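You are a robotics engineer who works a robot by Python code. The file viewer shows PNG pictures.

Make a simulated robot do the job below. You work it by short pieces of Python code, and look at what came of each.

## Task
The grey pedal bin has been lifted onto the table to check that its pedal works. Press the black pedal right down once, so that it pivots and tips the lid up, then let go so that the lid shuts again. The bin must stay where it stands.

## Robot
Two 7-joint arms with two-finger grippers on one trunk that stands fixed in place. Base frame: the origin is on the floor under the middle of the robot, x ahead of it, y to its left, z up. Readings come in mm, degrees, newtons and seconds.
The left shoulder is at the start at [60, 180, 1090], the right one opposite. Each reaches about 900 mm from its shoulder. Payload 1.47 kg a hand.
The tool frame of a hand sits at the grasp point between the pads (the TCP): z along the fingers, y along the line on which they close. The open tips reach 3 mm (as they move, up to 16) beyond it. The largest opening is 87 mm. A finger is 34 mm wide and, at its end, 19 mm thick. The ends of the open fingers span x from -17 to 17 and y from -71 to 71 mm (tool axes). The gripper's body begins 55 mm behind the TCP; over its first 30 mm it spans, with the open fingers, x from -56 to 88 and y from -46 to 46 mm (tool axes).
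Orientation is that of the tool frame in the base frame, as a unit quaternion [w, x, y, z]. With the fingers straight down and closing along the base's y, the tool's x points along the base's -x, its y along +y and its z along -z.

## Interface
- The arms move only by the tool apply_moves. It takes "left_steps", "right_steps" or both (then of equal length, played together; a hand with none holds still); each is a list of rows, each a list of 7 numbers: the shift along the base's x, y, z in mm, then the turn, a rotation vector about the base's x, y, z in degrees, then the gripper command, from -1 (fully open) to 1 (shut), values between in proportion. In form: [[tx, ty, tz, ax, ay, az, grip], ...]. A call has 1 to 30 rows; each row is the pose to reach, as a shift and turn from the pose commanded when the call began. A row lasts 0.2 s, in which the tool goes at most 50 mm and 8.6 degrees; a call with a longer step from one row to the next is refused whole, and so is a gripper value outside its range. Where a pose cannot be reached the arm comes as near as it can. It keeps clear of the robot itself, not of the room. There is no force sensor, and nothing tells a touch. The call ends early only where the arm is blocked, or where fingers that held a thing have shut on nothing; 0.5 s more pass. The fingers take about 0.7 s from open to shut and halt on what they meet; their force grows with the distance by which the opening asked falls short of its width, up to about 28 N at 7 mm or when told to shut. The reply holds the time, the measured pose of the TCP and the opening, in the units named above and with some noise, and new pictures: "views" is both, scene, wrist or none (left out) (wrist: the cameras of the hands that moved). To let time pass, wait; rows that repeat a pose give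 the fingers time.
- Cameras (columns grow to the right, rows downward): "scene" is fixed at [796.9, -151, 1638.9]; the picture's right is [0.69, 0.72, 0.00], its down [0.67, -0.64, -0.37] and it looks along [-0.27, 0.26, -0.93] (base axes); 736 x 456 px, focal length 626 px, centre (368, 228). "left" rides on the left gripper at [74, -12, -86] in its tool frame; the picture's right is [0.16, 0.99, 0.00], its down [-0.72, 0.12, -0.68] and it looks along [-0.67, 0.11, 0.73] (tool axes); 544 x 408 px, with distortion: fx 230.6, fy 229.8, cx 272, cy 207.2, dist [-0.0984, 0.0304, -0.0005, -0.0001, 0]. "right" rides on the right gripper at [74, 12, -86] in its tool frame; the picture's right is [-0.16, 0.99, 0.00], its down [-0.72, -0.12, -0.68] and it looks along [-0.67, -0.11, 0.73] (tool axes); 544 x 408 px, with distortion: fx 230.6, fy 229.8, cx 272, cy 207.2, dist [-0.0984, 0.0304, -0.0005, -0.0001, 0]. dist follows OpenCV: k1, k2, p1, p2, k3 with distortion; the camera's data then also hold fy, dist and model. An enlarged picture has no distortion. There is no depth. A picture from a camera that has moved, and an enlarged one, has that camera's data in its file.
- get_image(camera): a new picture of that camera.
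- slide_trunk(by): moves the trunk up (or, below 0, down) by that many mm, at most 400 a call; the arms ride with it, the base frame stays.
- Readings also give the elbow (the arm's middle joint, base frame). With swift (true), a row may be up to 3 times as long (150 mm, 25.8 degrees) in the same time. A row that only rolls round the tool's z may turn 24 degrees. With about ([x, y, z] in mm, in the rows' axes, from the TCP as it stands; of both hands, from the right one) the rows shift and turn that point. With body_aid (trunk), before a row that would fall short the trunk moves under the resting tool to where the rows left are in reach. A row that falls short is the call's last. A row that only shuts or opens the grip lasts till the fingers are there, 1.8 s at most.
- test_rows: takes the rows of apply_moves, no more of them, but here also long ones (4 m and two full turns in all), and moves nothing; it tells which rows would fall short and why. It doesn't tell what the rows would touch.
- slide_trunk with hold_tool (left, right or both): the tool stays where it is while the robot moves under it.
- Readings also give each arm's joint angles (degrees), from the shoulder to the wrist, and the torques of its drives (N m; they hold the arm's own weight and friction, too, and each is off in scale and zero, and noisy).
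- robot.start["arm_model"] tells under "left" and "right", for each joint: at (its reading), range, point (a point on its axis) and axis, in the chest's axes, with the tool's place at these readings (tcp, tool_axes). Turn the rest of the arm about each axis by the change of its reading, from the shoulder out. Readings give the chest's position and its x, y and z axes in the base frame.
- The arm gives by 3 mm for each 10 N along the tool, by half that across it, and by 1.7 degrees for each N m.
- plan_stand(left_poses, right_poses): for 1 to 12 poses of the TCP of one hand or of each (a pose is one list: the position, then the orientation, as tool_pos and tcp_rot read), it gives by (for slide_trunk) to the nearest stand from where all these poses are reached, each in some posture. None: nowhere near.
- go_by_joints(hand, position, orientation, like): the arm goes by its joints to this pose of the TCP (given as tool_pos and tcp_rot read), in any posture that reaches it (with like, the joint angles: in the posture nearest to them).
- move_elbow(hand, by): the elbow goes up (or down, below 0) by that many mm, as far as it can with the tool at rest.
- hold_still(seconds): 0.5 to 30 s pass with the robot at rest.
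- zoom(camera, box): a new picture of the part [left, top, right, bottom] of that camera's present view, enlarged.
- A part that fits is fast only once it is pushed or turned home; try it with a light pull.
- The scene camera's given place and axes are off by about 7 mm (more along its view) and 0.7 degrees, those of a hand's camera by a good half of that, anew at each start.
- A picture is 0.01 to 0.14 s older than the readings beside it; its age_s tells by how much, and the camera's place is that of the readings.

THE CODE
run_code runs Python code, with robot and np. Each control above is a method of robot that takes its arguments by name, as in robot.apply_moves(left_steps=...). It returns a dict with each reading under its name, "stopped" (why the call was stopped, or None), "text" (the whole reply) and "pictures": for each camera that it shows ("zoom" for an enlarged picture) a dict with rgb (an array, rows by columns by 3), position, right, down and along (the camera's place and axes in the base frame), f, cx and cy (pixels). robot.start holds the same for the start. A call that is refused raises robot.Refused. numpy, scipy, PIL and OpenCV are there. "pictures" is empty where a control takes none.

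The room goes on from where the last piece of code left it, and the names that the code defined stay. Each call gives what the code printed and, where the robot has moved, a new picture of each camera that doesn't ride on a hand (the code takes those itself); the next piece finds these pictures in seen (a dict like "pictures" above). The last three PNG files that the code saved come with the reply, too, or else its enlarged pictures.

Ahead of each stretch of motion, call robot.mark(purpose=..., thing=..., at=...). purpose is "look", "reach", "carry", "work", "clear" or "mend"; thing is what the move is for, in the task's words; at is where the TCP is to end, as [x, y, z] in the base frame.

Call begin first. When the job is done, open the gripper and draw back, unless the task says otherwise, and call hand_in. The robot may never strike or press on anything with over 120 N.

Request:
begin()

```text
The code runs in /workdir/runs/start0.
time_s: 0.0
left_tool_pos: [550.6, 238.4, 996.2]
left_tcp_rot: [0.0, 0.0, 1.0, -0.001]
left_width: 86.9
left_joint angles: [-0.2, 28.9, -3.5, 101.3, -23.8, 51.4, 12.3]
left_joint torques: [-4.69, -12.75, 3.09, -9.01, 0.0, -0.12, -0.08]
left_elbow: [267.8, 283.5, 1371.6]
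right_tool_pos: [529.6, -286.0, 1015.3]
right_tcp_rot: [0.0, 0.0, 1.0, -0.001]
right_width: 86.9
right_joint angles: [9.2, 23.9, 2.5, 102.8, -26.3, 53.8, 9.0]
right_joint torques: [-5.66, -17.51, 3.46, -7.59, 0.02, 0.13, -0.03]
right_elbow: [239.8, -315.0, 1374.9]
trunk travel left (down, up): [-89.0, 141.0]
chest position: [30.5, 0.0, 1089.1]
chest axes: [[1.0, -0.0002, 0.0], [0.0002, 1.0, 0.0], [0.0, 0.0, 1.0]]
at 0 s; pictures: scene
```

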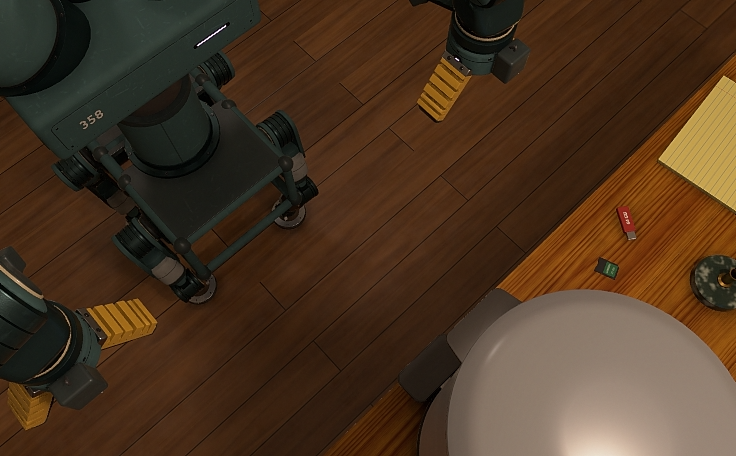

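```python
from PIL import Image
print(robot.start.keys())
print(robot.start['text'])
print(robot.start['arm_model'])
P={}
for c in ['scene','left','right']:
    r=robot.get_image(camera=c)
    p=r['pictures'][c]; P[c]=p
    print(c,{k:v for k,v in p.items() if k!='rgb'})
    im=Image.fromarray(p['rgb']); im=im.resize((im.width*2,im.height*2),Image.LANCZOS); im.save(c+'0.png')
```

```text
dict_keys(['stopped', 'text', 'time_s', 'left_tool_pos', 'left_tcp_rot', 'left_width', 'left_joint angles', 'left_joint torques', 'left_elbow', 'right_tool_pos', 'right_tcp_rot', 'right_width', 'right_joint angles', 'right_joint torques', 'right_elbow', 'trunk travel left (down, up)', 'chest position', 'chest axes', 'pictures', 'arm_model'])
time_s: 0.0
left_tool_pos: [550.6, 238.4, 996.2]
left_tcp_rot: [0.0, 0.0, 1.0, -0.001]
left_width: 86.9
left_joint angles: [-0.2, 28.9, -3.5, 101.3, -23.8, 51.4, 12.3]
left_joint torques: [-4.69, -12.75, 3.09, -9.01, 0.0, -0.12, -0.08]
left_elbow: [267.8, 283.5, 1371.6]
right_tool_pos: [529.6, -286.0, 1015.3]
right_tcp_rot: [0.0, 0.0, 1.0, -0.001]
right_width: 86.9
right_joint angles: [9.2, 23.9, 2.5, 102.8, -26.3, 53.8, 9.0]
right_joint torques: [-5.66, -17.51, 3.46, -7.59, 0.02, 0.13, -0.03]
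right_elbow: [239.8, -315.0, 1374.9]
trunk travel left (down, up): [-89.0, 141.0]
chest position: [30.5, 0.0, 1089.1]
chest axes: [[1.0, -0.0002, 0.0], [0.0002, 1.0, 0.0], [0.0, 0.0, 1.0]]
{'left': {'at': [-0.18, 28.85, -3.48, 101.27, -23.76, 51.38, 12.32], 'range': [[-129.0, 129.0], [-84.0, 118.0], [-147.0, 147.0], [2.0, 147.0], [-164.0, 164.0], [-115.0, 115.0], [-172.0, 172.0]], 'point': [[30.0, 122.9, -155.6], [30.0, 179.7, 0.0], [82.7, 212.3, 89.9], [238.5, 284.3, 282.0], [344.7, 276.6, 241.7], [519.1, 238.4, 99.1], [519.1, 238.4, 29.1]], 'axis': [[0.0, 0.3429, 0.9394], [0.0032, 0.9394, -0.3429], [-0.4826, -0.2989, -0.8233], [-0.05, 0.9478, -0.3148], [-0.7633, 0.167, 0.6241], [0.2137, 0.9769, 0.0], [0.0, 0.0, 1.0]], 'slides': [False, False, False, False, False, False, False], 'tcp': [519.1, 238.4, -93.3], 'tool_axes': [[-1.0, 0.0003, 0.0], [0.0003, 1.0, 0.0], [0.0, 0.0, -1.0]]}, 'right': {'at': [9.19, 23.94, 2.55, 102.84, -26.3, 53.75, 8.96], 'range': [[-129.0, 129.0], [-84.0, 118.0], [-147.0, 147.0], [2.0, 147.0], [-164.0, 164.0], [-115.0, 115.0], [-172.0, 172.0]], 'point': [[30.0, -122.9, -155.6], [30.0, -179.7, 0.0], [73.7, -220.6, 91.3], [209.9, -314.3, 288.8], [317.8, -314.2, 252.4], [499.8, -285.6, 117.3], [499.8, -285.6, 47.3]], 'axis': [[0.0, 0.3429, -0.9394], [0.1598, 0.9273, 0.3385], [0.4006, -0.3743, 0.8363], [0.1195, 0.9263, 0.3573], [0.7967, 0.1253, -0.5912], [-0.1554, 0.9879, 0.0], [0.0001, 0.0, -1.0]], 'slides': [False, False, False, False, False, False, False], 'tcp': [499.8, -285.5, -75.1], 'tool_axes': [[-1.0, 0.0003, -0.0001], [0.0003, 1.0, 0.0], [0.0001, 0.0, -1.0]]}}
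scene {'position': array([ 796.9, -151. , 1638.9]), 'right': array([0.694 , 0.7199, 0.    ]), 'down': array([ 0.6678, -0.6438, -0.3736]), 'along': array([-0.269 ,  0.2593, -0.9276]), 'f': 626.4, 'cx': 368.0, 'cy': 228.0, 'age_s': 0.083}
left {'position': array([ 475.6,  223.8, 1082. ]), 'right': array([-0.1579,  0.9874, -0.    ]), 'down': array([0.7237, 0.1158, 0.6803]), 'along': array([ 0.6718,  0.1074, -0.7329]), 'f': 230.6, 'cx': 272.0, 'cy': 207.2, 'fy': 229.8, 'dist': array([-0.0984,  0.0304, -0.0005, -0.0001,  0.    ]), 'model': 'radial', 'age_s': 0.065}
right {'position': array([ 454.8, -272.8, 1101.1]), 'right': array([ 1.574e-01,  9.876e-01, -1.000e-04]), 'down': array([ 0.7244, -0.1154,  0.6797]), 'along': array([ 0.6712, -0.107 , -0.7336]), 'f': 230.6, 'cx': 272.0, 'cy': 207.2, 'fy': 229.8, 'dist': array([-0.0984,  0.0304, -0.0005, -0.0001,  0.    ]), 'model': 'radial', 'age_s': 0.071}
at 0 s; pictures: scene0.png, left0.png, right0.png
```

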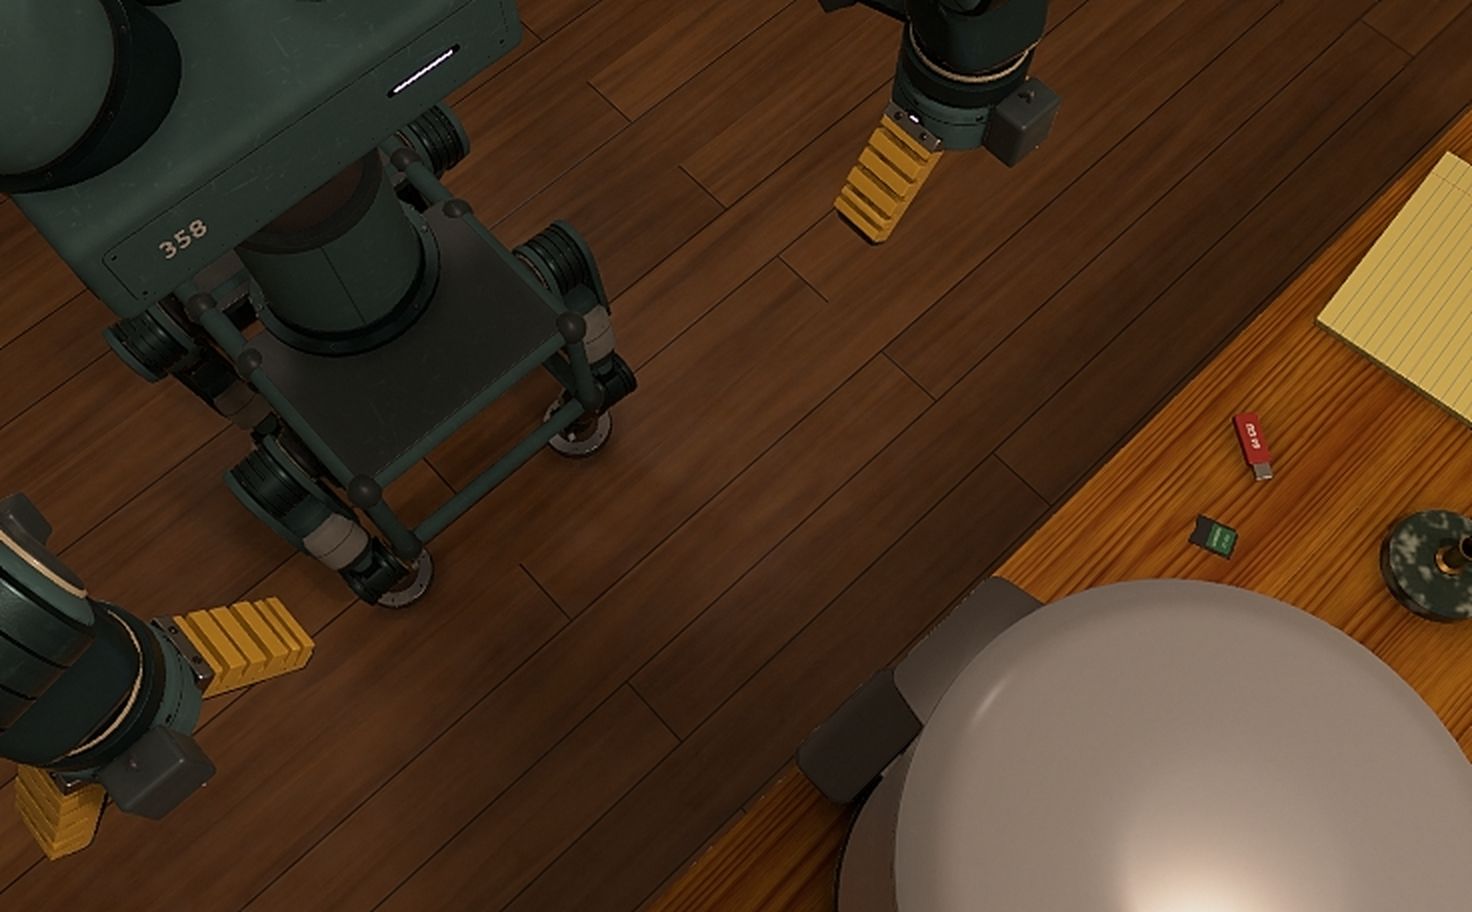

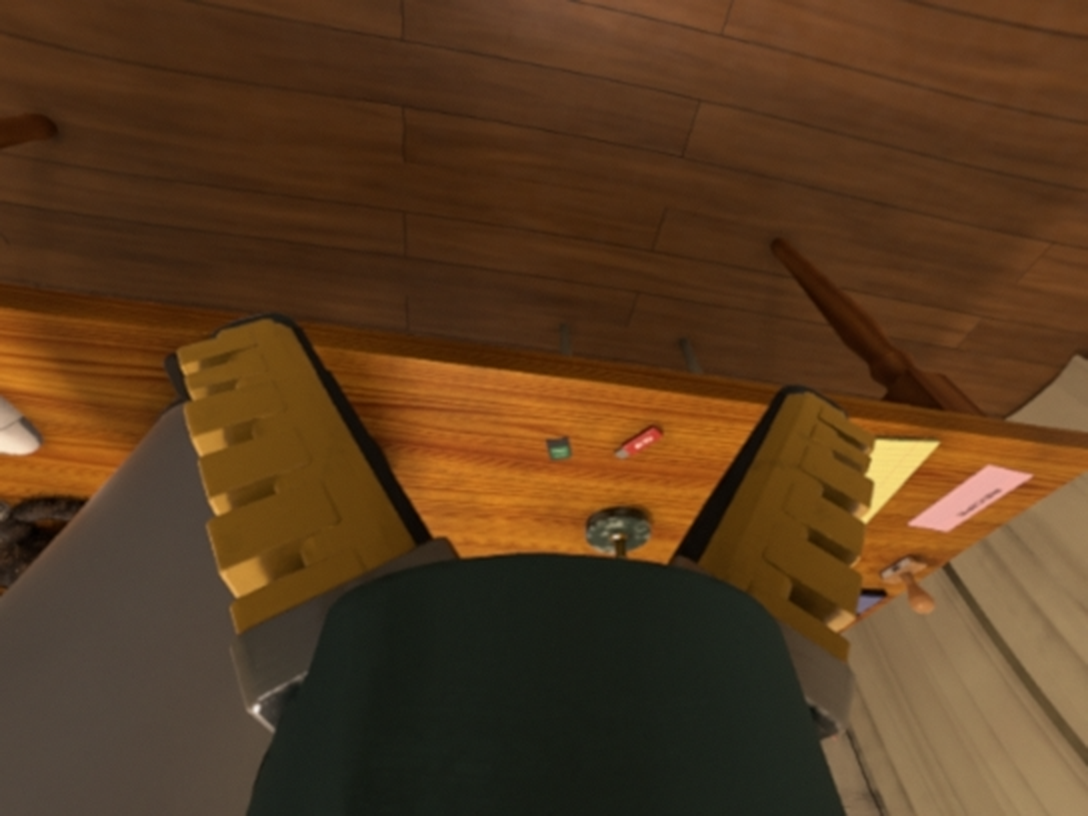

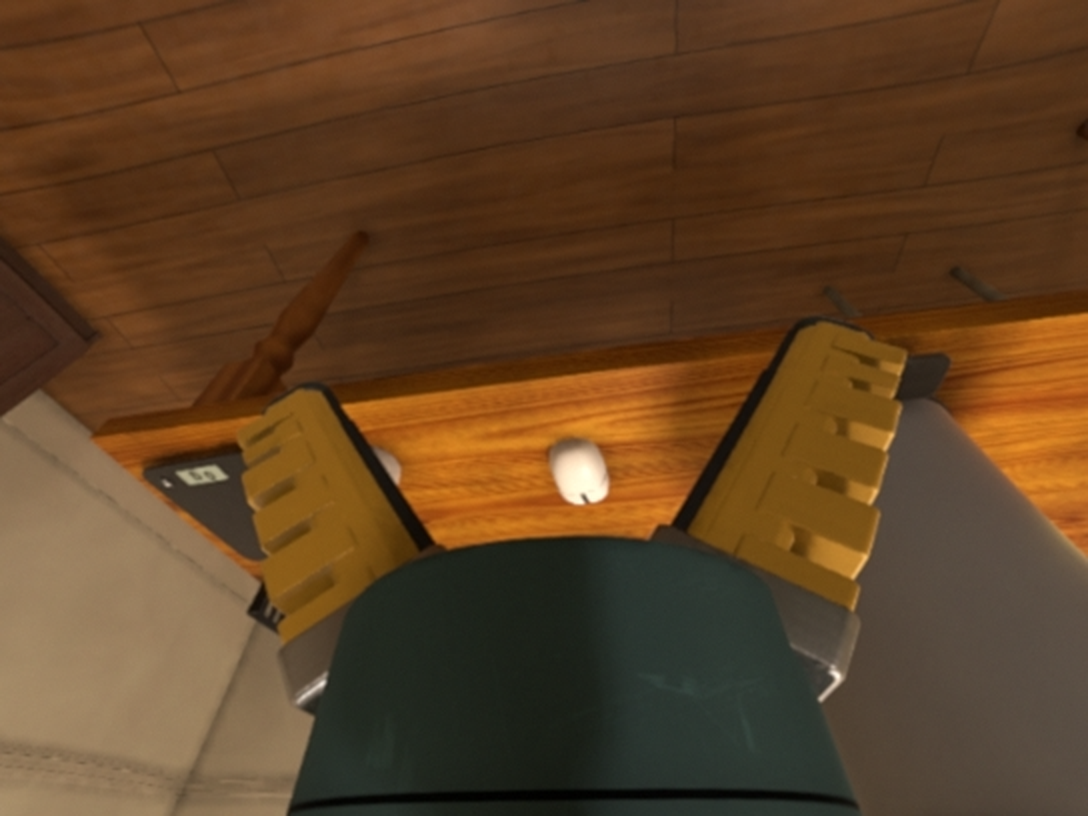

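```python
Z={}
def zoom(cam,box,name,gamma=0.6):
    r=robot.zoom(camera=cam,box=box)
    p=r['pictures']['zoom']; Z[name]=p
    print(name,p['rgb'].shape,{k:v for k,v in p.items() if k!='rgb'})
    Image.fromarray((255*(p['rgb']/255.)**gamma).astype(np.uint8)).save(name+'.png')
    return p
zoom('scene',[370,270,570,456],'zs')
zoom('right',[400,140,520,230],'zr')
zoom('left',[40,140,160,230],'zl')
```

```text
zs (456, 736, 3) {'position': array([ 796.9, -151. , 1638.9]), 'right': array([0.694 , 0.7199, 0.    ]), 'down': array([ 0.6678, -0.6438, -0.3736]), 'along': array([-0.269 ,  0.2593, -0.9276]), 'f': 1535.8, 'cx': 117.9, 'cy': -103.0, 'age_s': 0.083}
zr (410, 544, 3) {'position': array([ 454.8, -272.8, 1101.1]), 'right': array([ 1.574e-01,  9.876e-01, -1.000e-04]), 'down': array([ 0.7244, -0.1154,  0.6797]), 'along': array([ 0.6712, -0.107 , -0.7336]), 'f': 913.0, 'cx': -522.3, 'cy': 299.9, 'age_s': 0.071}
zl (410, 544, 3) {'position': array([ 475.6,  223.8, 1082. ]), 'right': array([-0.1579,  0.9874, -0.    ]), 'down': array([0.7237, 0.1158, 0.6803]), 'along': array([ 0.6718,  0.1074, -0.7329]), 'f': 920.2, 'cx': 1001.3, 'cy': 300.2, 'age_s': 0.065}
at 0 s; pictures: zs.png, zr.png, zl.png
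```

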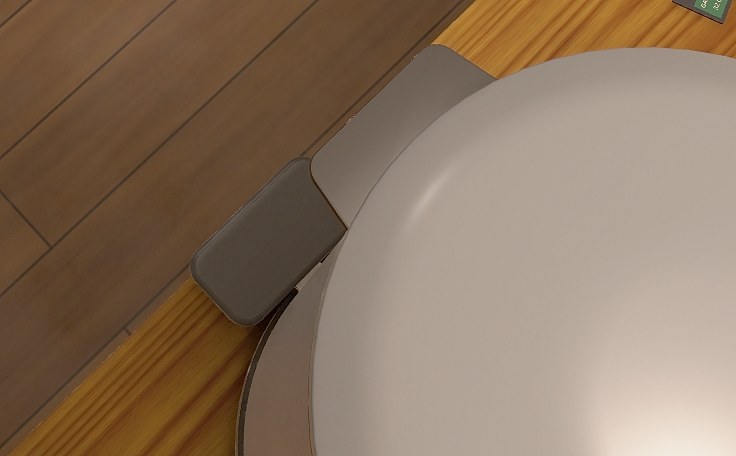

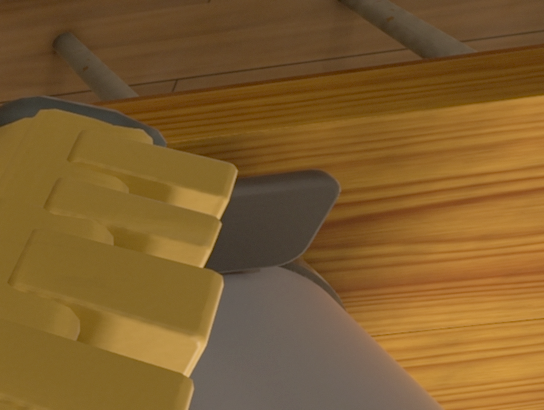

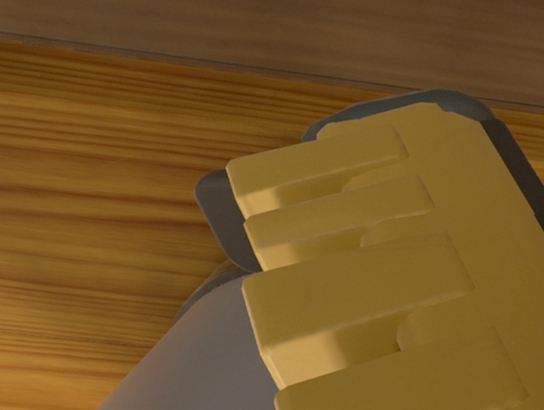

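```python
import cv2
def ray(p,u,v):
    if 'dist' in p and p.get('dist') is not None:
        K=np.array([[p['f'],0,p['cx']],[0,p.get('fy',p['f']),p['cy']],[0,0,1]])
        x,y=cv2.undistortPoints(np.array([[[u,v]]],float),K,np.array(p['dist'])).ravel()
    else:
        x=(u-p['cx'])/p['f']; y=(v-p['cy'])/p['f']
    d=x*np.array(p['right'])+y*np.array(p['down'])+np.array(p['along'])
    return np.array(p['position'],float), d/np.linalg.norm(d)
def tri(*rs):
    A=np.zeros((3,3));b=np.zeros(3)
    for o,d in rs:
        M=np.eye(3)-np.outer(d,d);A+=M;b+=M@o
    X=np.linalg.solve(A,b)
    return X.round(1),[round(float(np.linalg.norm(np.cross(X-o,d))),1) for o,d in rs]
def onz(r,z):
    o,d=r; return (o+d*(z-o[2])/d[2]).round(1)
def proj(p,X):
    X=np.atleast_2d(X)-p['position']
    c=np.stack([X@p['right'],X@p['down'],X@p['along']],1)
    K=np.array([[p['f'],0,p['cx']],[0,p.get('fy',p['f']),p['cy']],[0,0,1]])
    uv,_=cv2.projectPoints(c,np.zeros(3),np.zeros(3),K,np.array(p.get('dist',np.zeros(5)),float))
    return uv.reshape(-1,2)
S,L,R=P['scene'],P['left'],P['right']
print('sd',tri(ray(S,1214/2,537/2),ray(L,558/2,449/2)))
print('usb',tri(ray(S,1262/2,471/2),ray(L,622/2,453/2)))
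print('pad corner',tri(ray(S,1450/2,153/2),ray(L,940/2,441/2)))
print('pedal -y front corner',tri(ray(Z['zs'],191,266),ray(Z['zl'],197,180)))
print('pedal +y front corner',tri(ray(Z['zs'],303,157),ray(Z['zr'],335,176)))
print('pedal -y back corner',tri(ray(Z['zs'],245,325),ray(Z['zl'],238,266)))
```

```text
sd (array([831.4, 301.3, 750.5]), [6.7, 6.7])
usb (array([824.9, 369.4, 751.7]), [5.9, 5.9])
pad corner (array([760.2, 733.1, 739. ]), [2.3, 2.3])
pedal -y front corner (array([729.5, -40.3, 796.1]), [6.5, 6.5])
pedal +y front corner (array([734.9,  53.7, 779.6]), [1.1, 1.1])
pedal -y back corner (array([771.8, -41.4, 797.2]), [6.0, 6.0])
at 0 s; pictures: none, as the robot has not moved
```

```python
zs=Z['zs']
def circ(pts):
    pts=np.array(pts)[:,:2]
    A=np.c_[2*pts,np.ones(len(pts))]; s=np.linalg.lstsq(A,(pts**2).sum(1),rcond=None)[0]
    r=np.sqrt(s[2]+s[0]**2+s[1]**2)
    return s[:2].round(1),round(r,1),np.abs(np.linalg.norm(pts-s[:2],axis=1)-r).max().round(1)
lid=[ray(zs,*q) for q in [(316,450),(313,380),(322,300),(347,232),(400,155),(497,80),(560,58),(640,47),(730,56)]]+[ray(S,1400/2,675/2),ray(S,1470/2,762/2)]
for z in [1000,1050,1100,1150,1200]:
    print(z,circ([onz(r,z) for r in lid]),'tab',onz(ray(zs,309,163),z),onz(ray(zs,436,41),z),onz(ray(zs,347,230),z),onz(ray(zs,497,79),z))
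base=[ray(zs,*q) for q in [(238,450),(238,410),(246,368),(262,335),(280,306),(294,289)]]
for z in [750,770]: print(z,circ([onz(r,z) for r in base]),[onz(r,z) for r in base])
for z in [780,790,800]:
    print(z,[onz(ray(zs,*q),z) for q in [(186,267),(304,152),(243,331),(345,232)]])
print('edge',[onz(ray(S,*q),748) for q in [(325,455),(395,384),(497,287),(735,57)]])
print('edge L',[onz(ray(L,q[0]/2,q[1]/2),748) for q in [(0,309),(400,356),(700,393),(1080,447)]])
print('edge R',[onz(ray(R,q[0]/2,q[1]/2),748) for q in [(100,435),(400,396),(700,360),(1080,314)]])
zoom('right',[400,150,544,408],'zr2')
zoom('left',[0,150,144,408],'zl2')
```

```text
1000 (array([928. ,  38.5]), np.float64(150.6), np.float64(0.6)) tab [ 753.8    1.8 1000. ] [ 755.3   80.  1000. ] [ 783.8   -7.1 1000. ] [ 784.7   86.1 1000. ]
1050 (array([917.7,  23.6]), np.float64(138.8), np.float64(0.6)) tab [ 757.1  -10.1 1050. ] [ 758.6   61.9 1050. ] [ 784.8  -18.4 1050. ] [ 785.7   67.6 1050. ]
1100 (array([907.5,   8.8]), np.float64(127.0), np.float64(0.5)) tab [ 760.5  -22.1 1100. ] [ 761.8   43.8 1100. ] [ 785.9  -29.7 1100. ] [ 786.6   49.  1100. ]
1150 (array([897.2,  -6. ]), np.float64(115.2), np.float64(0.4)) tab [ 763.9  -34.  1150. ] [ 765.1   25.8 1150. ] [ 786.9  -40.9 1150. ] [ 787.6   30.5 1150. ]
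1200 (array([887. , -20.9]), np.float64(103.4), np.float64(0.4)) tab [ 767.3  -46.  1200. ] [ 768.3    7.7 1200. ] [ 787.9  -52.2 1200. ] [ 788.5   11.9 1200. ]
750 (array([889.8,   1.4]), np.float64(109.1), np.float64(0.7)) [array([818.4, -80.9, 750. ]), array([803.9, -66.1, 750. ]), array([791.5, -47. , 750. ]), array([785.4, -27.9, 750. ]), array([781.4,  -9.2, 750. ]), array([780.4,   3.3, 750. ])]
770 (array([887.4,  -2.2]), np.float64(106.3), np.float64(0.6)) [array([817.9, -82.5, 770. ]), array([803.8, -68. , 770. ]), array([791.6, -49.4, 770. ]), array([785.6, -30.6, 770. ]), array([781.8, -12.4, 770. ]), array([ 7.808e+02, -2.000e-01,  7.700e+02])]
780 [array([731.6, -36.1, 780. ]), array([732.7,  57. , 780. ]), array([777.2, -37.9, 780. ]), array([779.3,  40.8, 780. ])]
790 [array([732.4, -37.4, 790. ]), array([733.4,  54.6, 790. ]), array([777.4, -39.2, 790. ]), array([779.5,  38.6, 790. ])]
800 [array([733.1, -38.8, 800. ]), array([734.1,  52.1, 800. ]), array([777.6, -40.6, 800. ]), array([779.7,  36.3, 800. ])]
edge [array([ 734.3, -170.6,  748. ]), array([733.4, -37.5, 748. ]), array([738.4, 170. , 748. ]), array([748.7, 773.6, 748. ])]
edge L [array([ 732.8, -215.4,  748. ]), array([731.6, 134.6, 748. ]), array([730.5, 415.8, 748. ]), array([735.4, 893.8, 748. ])]
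edge R [array([ 728.9, -845.3,  748. ]), array([ 729.6, -464.7,  748. ]), array([ 731.3, -166.6,  748. ]), array([730.6, 188.1, 748. ])]
zr2 (410, 544, 3) {'position': array([ 454.8, -272.8, 1101.1]), 'right': array([ 1.574e-01,  9.876e-01, -1.000e-04]), 'down': array([ 0.7244, -0.1154,  0.6797]), 'along': array([ 0.6712, -0.107 , -0.7336]), 'f': 335.8, 'cx': 105.7, 'cy': 90.4, 'age_s': 0.071}
zl2 (410, 544, 3) {'position': array([ 475.6,  223.8, 1082. ]), 'right': array([-0.1579,  0.9874, -0.    ]), 'down': array([0.7237, 0.1158, 0.6803]), 'along': array([ 0.6718,  0.1074, -0.7329]), 'f': 335.9, 'cx': 438.4, 'cy': 90.3, 'age_s': 0.065}
at 0 s; pictures: zr2.png, zl2.png
```

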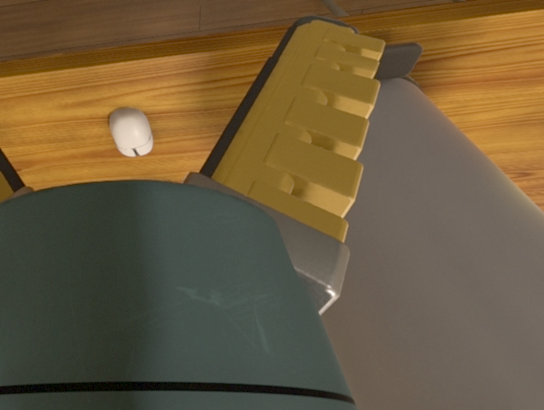

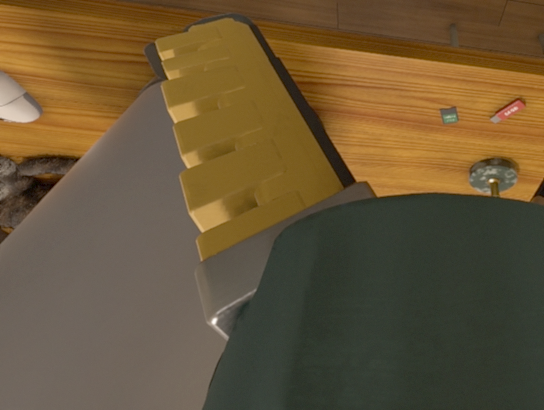

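```python
from scipy.spatial.transform import Rotation as Rot
# box on the wrist, from both hands as two views
lp=np.array(robot.start['left_tool_pos']); rp=np.array(robot.start['right_tool_pos'])
def rel(r,t): return (r[0]-t,r[1])
for a,b in [((1010,167),(153,819)),((1052,134),(210,784)),((1060,95),(165,727))]:
    print(tri(rel(ray(S,a[0]/2,a[1]/2),lp),rel(ray(S,b[0]/2,b[1]/2),rp)))
zoom('scene',[400,0,560,130],'zh1');zoom('scene',[0,280,180,440],'zh2')
TH=42
pre=np.array([722,8,862.])
n=12
def ease(t): return t*t*(3-2*t)
rows=[]
for i in range(1,n+1):
    s=ease(i/n)
    rows.append([*((pre-lp)*s),0,-TH*s,0,min(1,-1+2*i/6)])
print(robot.test_rows(left_steps=rows+[[*(np.array([750,8,815])-lp),0,-TH,0,1],[*(np.array([750,8,775])-lp),0,-TH,0,1]])['text'])
```

```text
(array([58.6, -4.7, 71.5]), [3.4, 3.4])
(array([64.2, 22.6, 78.4]), [1.8, 1.8])
(array([ 51.3,  28. , 105.2]), [9.7, 9.7])
zh1 (456, 736, 3) {'position': array([ 796.9, -151. , 1638.9]), 'right': array([0.694 , 0.7199, 0.    ]), 'down': array([ 0.6678, -0.6438, -0.3736]), 'along': array([-0.269 ,  0.2593, -0.9276]), 'f': 2197.3, 'cx': -24.9, 'cy': 799.8, 'age_s': 0.083}
zh2 (456, 736, 3) {'position': array([ 796.9, -151. , 1638.9]), 'right': array([0.694 , 0.7199, 0.    ]), 'down': array([ 0.6678, -0.6438, -0.3736]), 'along': array([-0.269 ,  0.2593, -0.9276]), 'f': 1785.3, 'cx': 1048.8, 'cy': -148.2, 'age_s': 0.083}
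every row is in reach
at 0 s; pictures: scene, zh1.png, zh2.png
```

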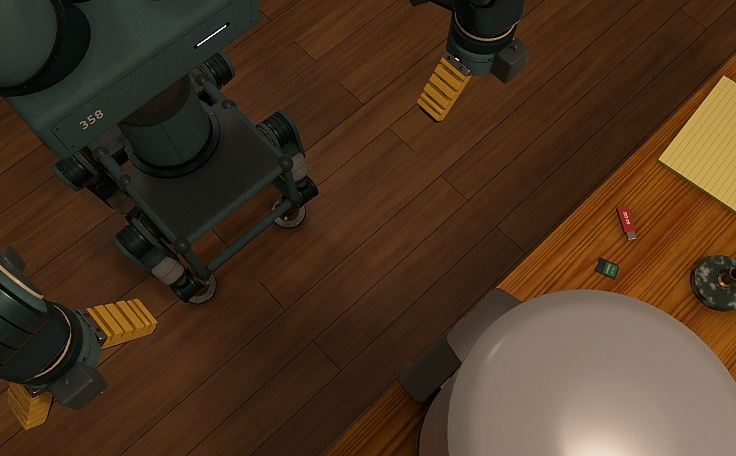

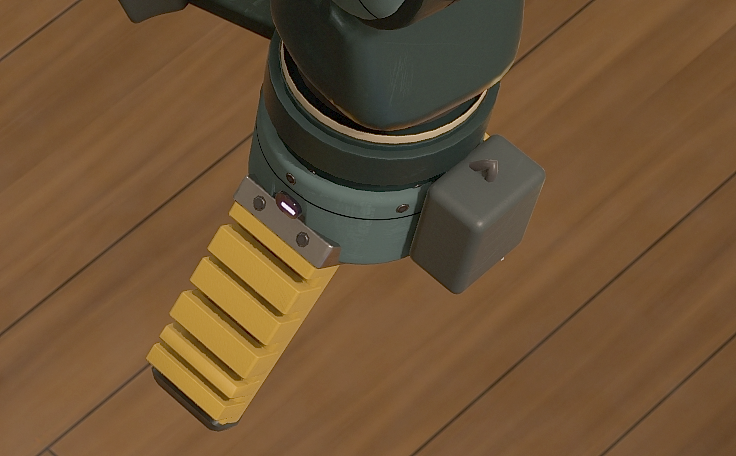

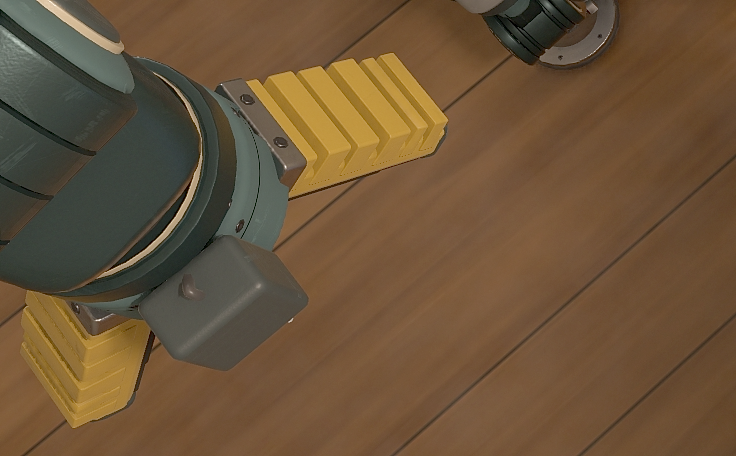

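```python
robot.mark(purpose='reach',thing='black pedal',at=pre.tolist())
r=robot.apply_moves(left_steps=[[float(v) for v in q] for q in rows],views='both')
print(r['text'])
def save(p,name,k=2,gamma=0.7):
    im=Image.fromarray((255*(p['rgb']/255.)**gamma).astype(np.uint8)); im.resize((im.width*k,im.height*k),Image.LANCZOS).save(name+'.png')
r1=r
L1=robot.get_image(camera='left')['pictures']['left']; save(L1,'L1')
zoom('scene',[330,270,530,456],'zs1')
```

```text
time_s: 2.9
left_tool_pos: [720.2, 7.7, 861.0]
left_tcp_rot: [0.356, 0.001, 0.934, -0.002]
left_width: 0.1
left_joint angles: [-39.9, 72.3, -40.2, 85.5, -30.5, -2.9, 58.9]
left_joint torques: [-6.02, -16.53, -6.19, -8.05, 0.14, -0.59, -0.06]
left_elbow: [348.5, 10.8, 1238.0]
right_tool_pos: [529.7, -285.8, 1015.3]
right_tcp_rot: [0.0, 0.0, 1.0, -0.001]
right_width: 86.9
right_joint angles: [9.2, 23.9, 2.5, 102.8, -26.3, 53.7, 9.0]
right_joint torques: [-5.05, -16.78, 3.23, -7.64, 0.0, 0.15, 0.01]
right_elbow: [239.8, -315.0, 1374.9]
left joints allow a turn about the tool's z of: [310.0, -300.0]
trunk travel left (down, up): [-89.0, 141.0]
chest position: [30.6, 0.2, 1089.2]
chest axes: [[1.0, -0.0001, -0.0001], [0.0001, 1.0, -0.0002], [0.0001, 0.0002, 1.0]]
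zs1 (456, 736, 3) {'position': array([ 796.9, -151. , 1638.9]), 'right': array([0.694 , 0.7199, 0.    ]), 'down': array([ 0.6678, -0.6438, -0.3736]), 'along': array([-0.269 ,  0.2593, -0.9276]), 'f': 1535.8, 'cx': 216.0, 'cy': -103.0, 'age_s': 0.074}
at 3 s; pictures: scene, L1.png, zs1.png
```

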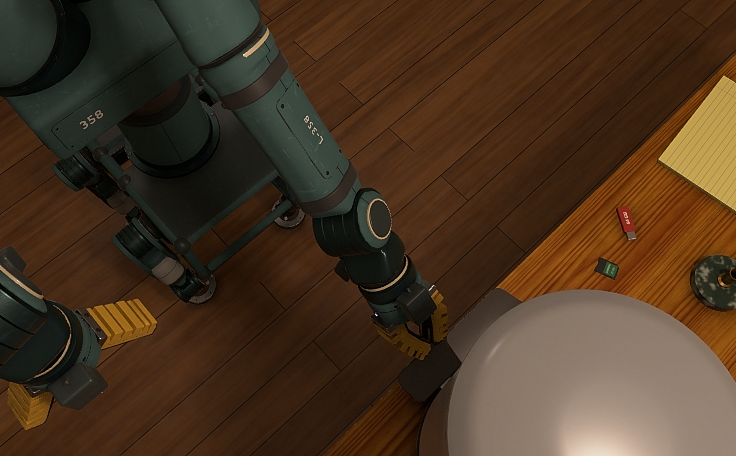

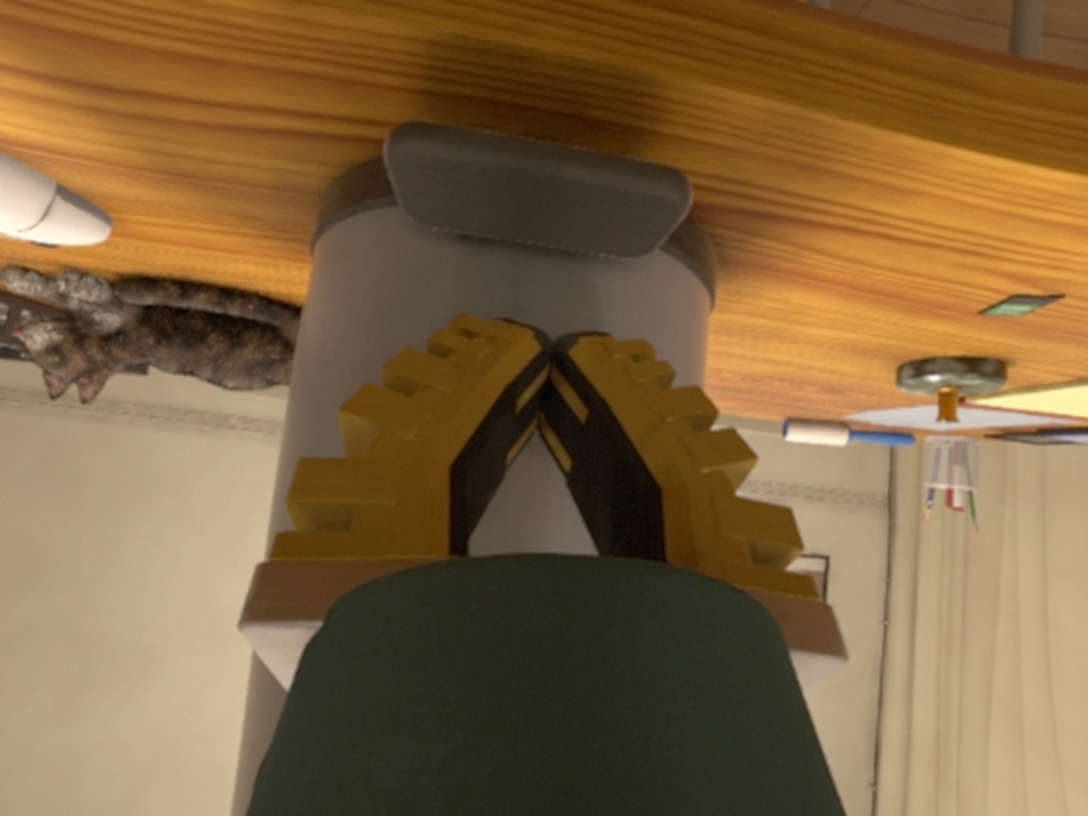

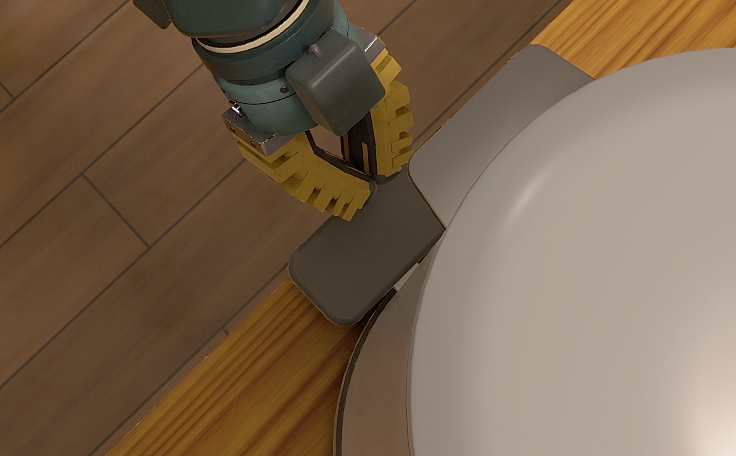

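```python
zoom('left',[170,40,370,190],'zl1')
zoom('scene',[385,310,465,370],'zs1b')
zoom('right',[400,140,544,250],'zr1')
```

```text
zl1 (410, 544, 3) {'position': array([606.4,  -5.3, 876.5]), 'right': array([-0.1163,  0.9872, -0.1089]), 'down': array([0.0859, 0.1193, 0.9891]), 'along': array([ 0.9895,  0.1056, -0.0987]), 'f': 586.6, 'cx': 277.4, 'cy': 453.4, 'age_s': 0.09}
zs1b (456, 736, 3) {'position': array([ 796.9, -151. , 1638.9]), 'right': array([0.694 , 0.7199, 0.    ]), 'down': array([ 0.6678, -0.6438, -0.3736]), 'along': array([-0.269 ,  0.2593, -0.9276]), 'f': 4760.8, 'cx': -65.2, 'cy': -623.2, 'age_s': 0.074}
zr1 (410, 544, 3) {'position': array([ 454.9, -272.7, 1101.1]), 'right': array([ 1.575e-01,  9.875e-01, -2.000e-04]), 'down': array([ 0.7244, -0.1153,  0.6797]), 'along': array([ 0.6712, -0.1072, -0.7335]), 'f': 766.0, 'cx': -438.3, 'cy': 248.1, 'age_s': 0.063}
at 3 s; pictures: zl1.png, zs1b.png, zr1.png
```

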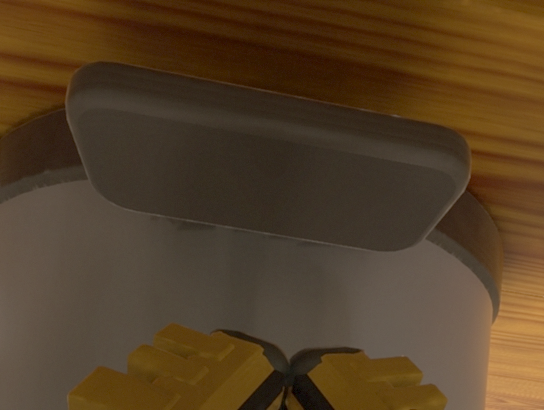

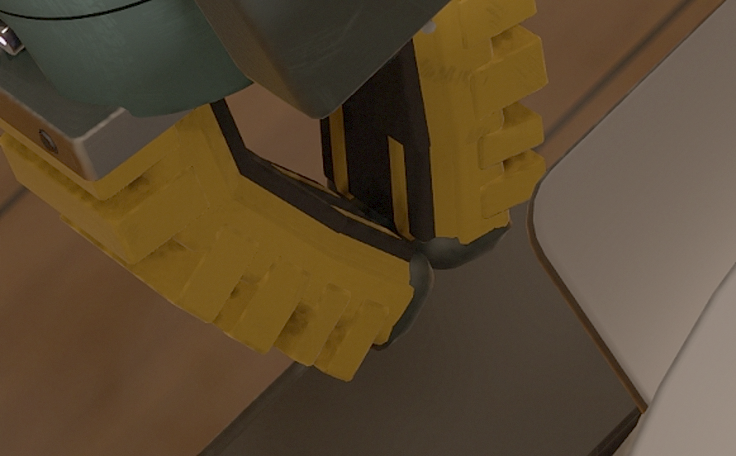

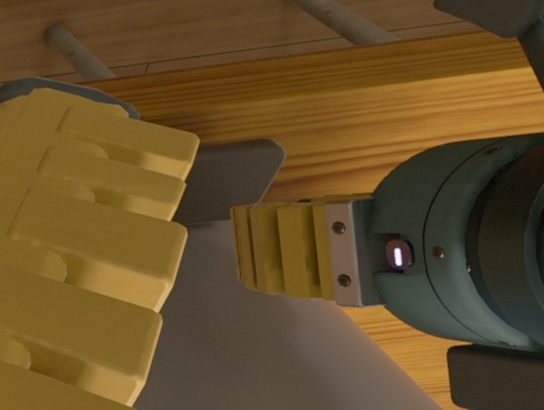

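```python
zl1=Z['zl1']
print('-y front',tri(ray(zl1,72,100),ray(Z['zs'],192,266)),tri(ray(zl1,70,100),ray(Z['zl'],197,184)))
print('+y front',tri(ray(zl1,463,165),ray(Z['zs'],303,157)),tri(ray(zl1,466,167),ray(Z['zr'],337,181)))
print('-y back',tri(ray(zl1,104,198),ray(Z['zs'],245,325)),tri(ray(zl1,104,198),ray(Z['zl'],238,266)))
print('+y back',tri(ray(zl1,414,247),ray(Z['zr'],296,259)))
print('sd',tri(ray(L1,1020/2,305/2),ray(L,558/2,449/2)),tri(ray(L1,1020/2,305/2),ray(S,1214/2,537/2)))
# fingertip
print('tip lower edge of -y finger',tri(ray(zl1,172,324),ray(Z['zr1'],230,207)))
print('tip upper',tri(ray(Z['zs1b'],351,380),ray(Z['zr1'],238,281)))
T=np.array(r1['left_tool_pos']); q=r1['left_tcp_rot']; Rm=Rot.from_quat([*q[1:],q[0]]).as_matrix()
for zt in [0,5,10,16]:
    pts=[T+Rm@np.array([17,0,zt]),T+Rm@np.array([-17,0,zt])]
    print(zt,np.round(pts,1).tolist(),proj(zl1,pts).round().tolist(),proj(Z['zs1b'],pts).round().tolist())
# bin silhouettes from hand camera
for q in [(312,255),(290,390),(270,530),(712,300),(704,380)]:
    o,d=ray(L1,q[0]/2,q[1]/2); print(np.degrees(np.arctan2(d[1],d[0])).round(1),np.degrees(np.arcsin(d[2])).round(1))
print('table edge',[onz(ray(L1,q[0]/2,q[1]/2),748) for q in [(1080,168),(800,105)]])
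```

```text
-y front (array([732.7, -40.1, 793.6]), [5.2, 5.2]) (array([725.1, -43.6, 797.3]), [0.3, 0.3])
+y front (array([735.6,  49.1, 788.9]), [3.3, 3.3]) (array([728.1,  43. , 792.7]), [1.3, 1.3])
-y back (array([774.7, -41.2, 792.9]), [4.7, 4.7]) (array([766.6, -44.4, 796.6]), [0.9, 0.9])
+y back (array([772.1,  46.3, 791.5]), [1.2, 1.2])
sd (array([819.3, 293.6, 756.5]), [0.6, 0.6]) (array([832.4, 310.7, 748.5]), [1.3, 1.3])
tip lower edge of -y finger (array([713.9, -16.6, 843.2]), [1.1, 1.1])
tip upper (array([745.5,  -7.7, 857.2]), [2.0, 2.0])
0 [[707.5, 7.7, 849.7], [732.9, 7.7, 872.3]] [[300.0, 362.0], [271.0, 492.0]] [[247.0, 171.0], [367.0, 252.0]]
5 [[710.8, 7.7, 846.0], [736.2, 7.7, 868.6]] [[299.0, 346.0], [271.0, 475.0]] [[259.0, 190.0], [379.0, 272.0]]
10 [[714.2, 7.7, 842.2], [739.5, 7.6, 864.9]] [[298.0, 332.0], [271.0, 460.0]] [[272.0, 209.0], [392.0, 291.0]]
16 [[718.2, 7.6, 837.7], [743.5, 7.6, 860.4]] [[298.0, 316.0], [271.0, 442.0]] [[287.0, 231.0], [407.0, 314.0]]
-23.9 -19.6
-23.7 -4.5
-23.6 10.9
25.5 -20.8
25.2 -11.5
table edge [array([732.4, 197.9, 748. ]), array([732.9,  83.7, 748. ])]
at 3 s; pictures: none, as the robot has not moved
```

```python
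AM=robot.start['arm_model']['left']
def jac(r):
    q=np.radians(np.array(r['left_joint angles'])-np.array(AM['at']))
    Rc=np.eye(3);tc=np.zeros(3);ax=[];pt=[]
    for i in range(7):
        a=np.array(AM['axis'][i]);p=np.array(AM['point'][i])
        ax.append(Rc@a);pt.append(Rc@p+tc)
        Ri=Rot.from_rotvec(a*q[i]).as_matrix()
        tc=Rc@(p-Ri@p)+tc;Rc=Rc@Ri
    tcp=Rc@np.array(AM['tcp'])+tc
    return np.array([np.cross(a,(tcp-p)/1000) for a,p in zip(ax,pt)]),tcp
def force(r,r0):
    J,_=jac(r); dt=np.array(r['left_joint torques'])-np.array(r0['left_joint torques'])
    return (-np.linalg.lstsq(J,dt,rcond=None)[0]).round(1), round(float(-J[:,2]@dt/(J[:,2]@J[:,2])),1)
d=np.array([745,2,821])-T
robot.mark(purpose='reach',thing='black pedal',at=[745,2,821])
rows=[[d[0]*a,d[1]*a,d[2]*b,0,0,0,1] for a,b in [(.3,.18),(.7,.48),(.95,.78),(1,1)]]
r2=robot.apply_moves(left_steps=[[float(v) for v in q] for q in rows],views='wrist')
print(r2['text'])
robot.mark(purpose='work',thing='black pedal',at=[745,2,797])
r3=robot.apply_moves(left_steps=[[0,0,-z,0,0,0,1] for z in [4,8,11,14,17,20,22,24]],views='wrist')
print(r3['text']); print(force(r3,r2))
save(r2['pictures']['left'],'L2');save(r3['pictures']['left'],'L3')
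zoom('right',[400,140,544,250],'zr3')
```

```text
time_s: 4.2
left_tool_pos: [745.1, 1.1, 821.9]
left_tcp_rot: [0.358, 0.001, 0.934, -0.002]
left_width: 0.1
left_joint angles: [-35.2, 78.5, -38.1, 76.2, -29.8, -0.9, 58.5]
left_joint torques: [-6.4, -17.43, -5.92, -8.49, 0.1, -0.58, -0.05]
left_elbow: [370.8, 15.2, 1194.4]
right_tool_pos: [529.6, -286.0, 1015.3]
right_tcp_rot: [0.0, 0.0, 1.0, -0.001]
right_width: 86.9
right_joint angles: [9.2, 23.9, 2.5, 102.8, -26.3, 53.7, 9.0]
right_joint torques: [-5.27, -17.04, 3.28, -7.64, -0.01, 0.13, 0.07]
right_elbow: [239.8, -315.0, 1374.9]
left joints allow a turn about the tool's z of: [320.0, -300.0]
trunk travel left (down, up): [-89.0, 141.0]
chest position: [30.5, 0.0, 1089.2]
chest axes: [[1.0, 0.0, 0.0], [0.0, 1.0, 0.0], [0.0, 0.0, 1.0]]
time_s: 6.3
left_tool_pos: [744.2, 3.3, 806.7]
left_tcp_rot: [0.36, 0.001, 0.933, -0.002]
left_width: 0.1
left_joint angles: [-35.0, 81.1, -39.2, 75.0, -28.7, -2.2, 58.9]
left_joint torques: [-4.28, -11.14, -1.66, -3.72, 0.09, -0.05, -0.01]
left_elbow: [370.1, 15.0, 1179.4]
right_tool_pos: [528.3, -285.4, 1015.1]
right_tcp_rot: [0.001, 0.0, 1.0, -0.001]
right_width: 86.9
right_joint angles: [9.2, 23.9, 2.5, 102.9, -26.3, 53.7, 9.0]
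right_joint torques: [-4.95, -17.64, 3.26, -7.71, -0.01, 0.12, 0.08]
right_elbow: [239.8, -315.0, 1374.9]
left joints allow a turn about the tool's z of: [320.0, -300.0]
trunk travel left (down, up): [-89.0, 141.0]
chest position: [29.6, 0.1, 1089.9]
chest axes: [[1.0, 0.0, 0.001], [0.0, 1.0, -0.0001], [-0.001, 0.0001, 1.0]]
(array([6.3, 0.5, 8.4]), 11.5)
zr3 (410, 544, 3) {'position': array([ 454.1, -273.7, 1099.7]), 'right': array([ 1.575e-01,  9.875e-01, -8.000e-04]), 'down': array([ 0.7221, -0.1146,  0.6822]), 'along': array([ 0.6736, -0.108 , -0.7312]), 'f': 766.0, 'cx': -438.3, 'cy': 248.1, 'age_s': 0.085}
at 7 s; pictures: scene, L2.png, L3.png, zr3.png
```

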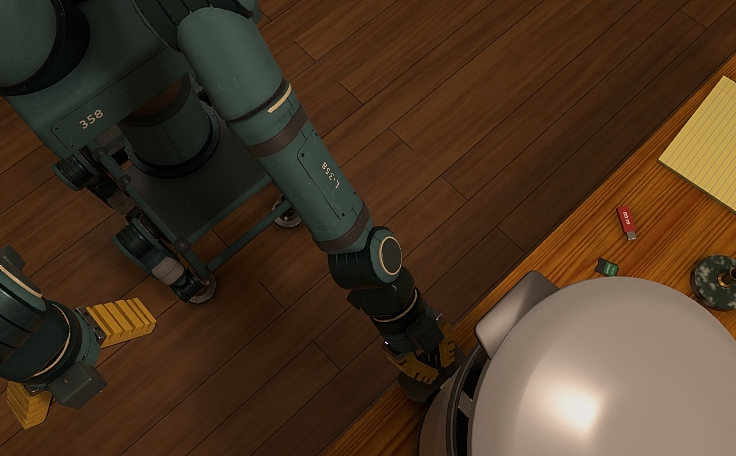

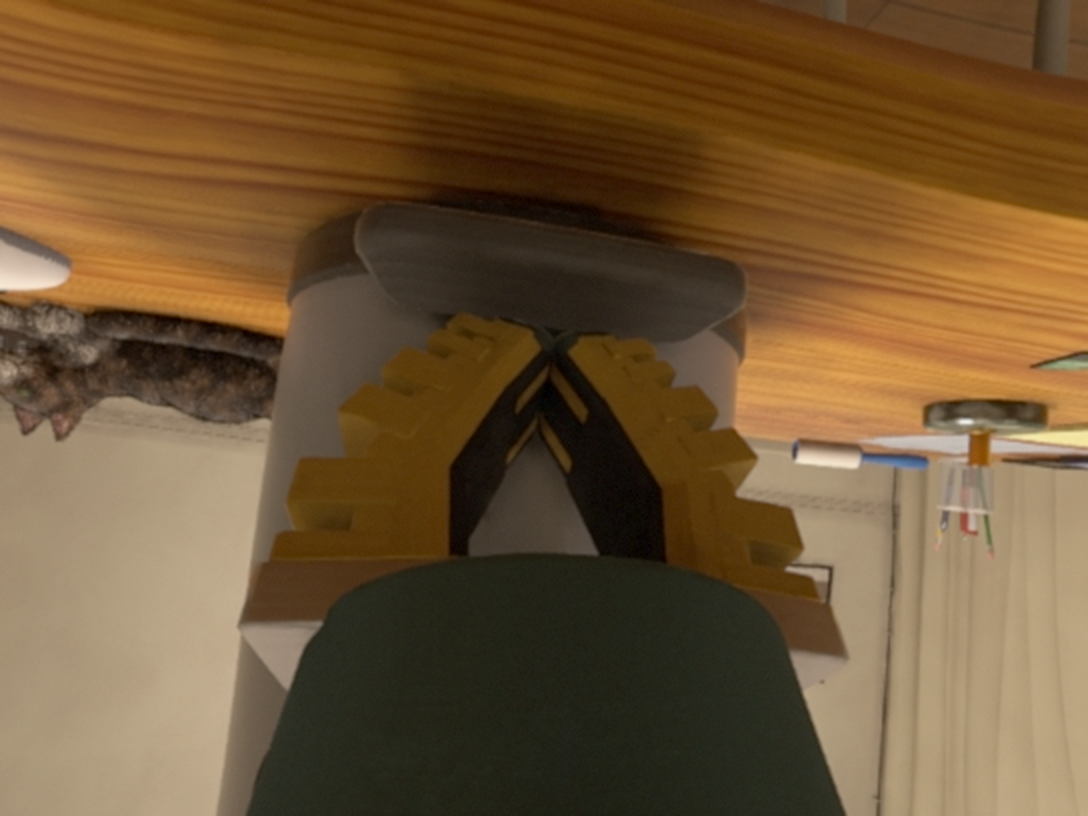

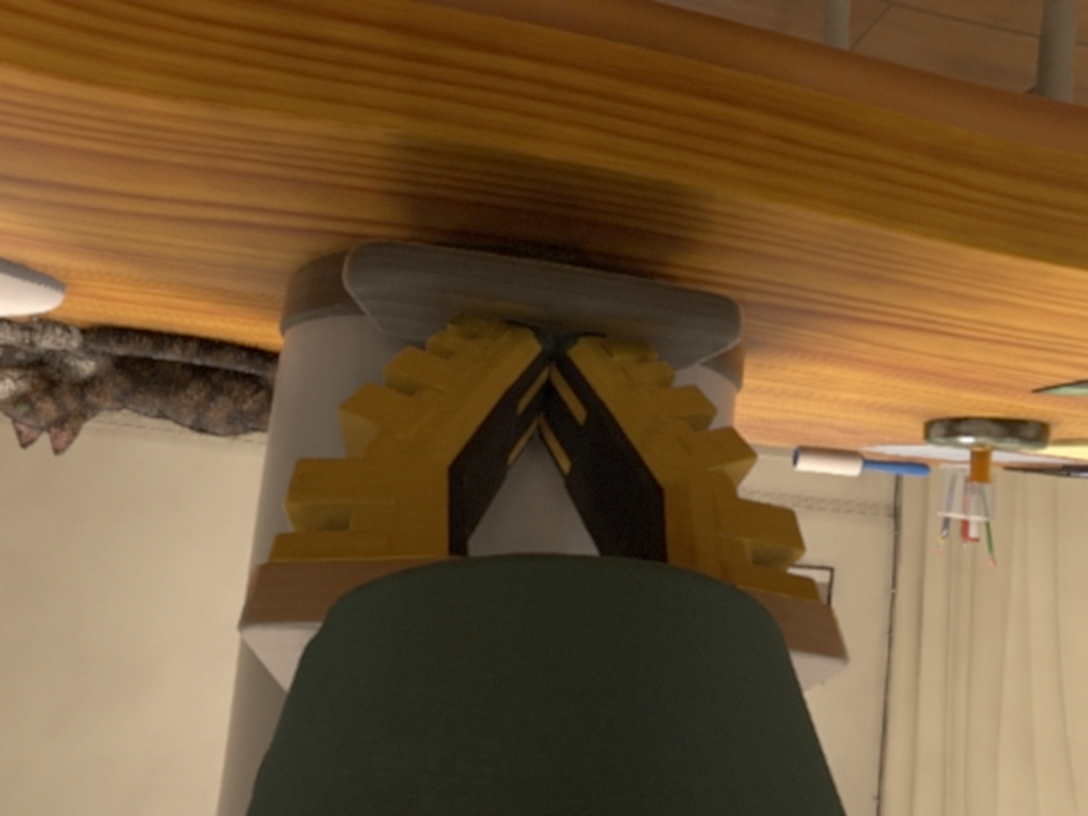

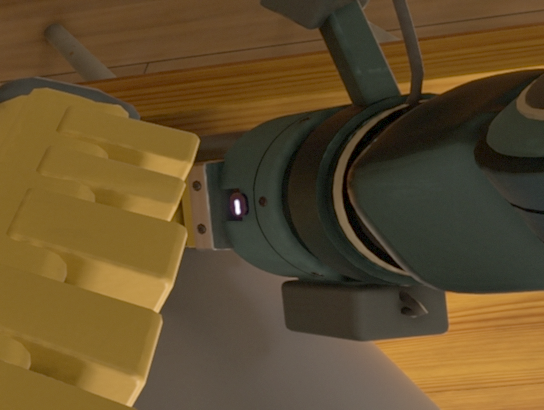

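```python
def ony(r,y):
    o,d=r; return (o+d*(y-o[1])/d[1]).round(1)
print('tab',ony(ray(S,446,336),-22),ony(ray(S,475,329),-22))
robot.mark(purpose='work',thing='black pedal',at=[745,2,781])
r4=robot.apply_moves(left_steps=[[0,0,-z,0,0,0,1] for z in [2,4,6,8,10,12,14,16]],views='wrist')
print(r4['left_tool_pos'],r4['left_tcp_rot'],r4['left_joint torques'],r4['stopped']); print(force(r4,r2))
save(r4['pictures']['left'],'L4')
zoom('scene',[370,270,570,456],'zs4')
```

```text
tab [ 760.3  -22.  1101.1] [ 777.1  -22.  1181.3]
[745.8, 1.0, 786.3] [0.36, 0.001, 0.933, -0.002] [-4.84, -14.02, -3.38, -5.79, 0.08, -0.22, -0.04] None
(array([ 3.6, -0. ,  4.7]), 6.5)
zs4 (456, 736, 3) {'position': array([ 796.9, -151. , 1638.9]), 'right': array([0.694 , 0.7199, 0.    ]), 'down': array([ 0.6678, -0.6438, -0.3736]), 'along': array([-0.269 ,  0.2593, -0.9276]), 'f': 1535.8, 'cx': 117.9, 'cy': -103.0, 'age_s': 0.082}
at 9 s; pictures: scene, L4.png, zs4.png
```

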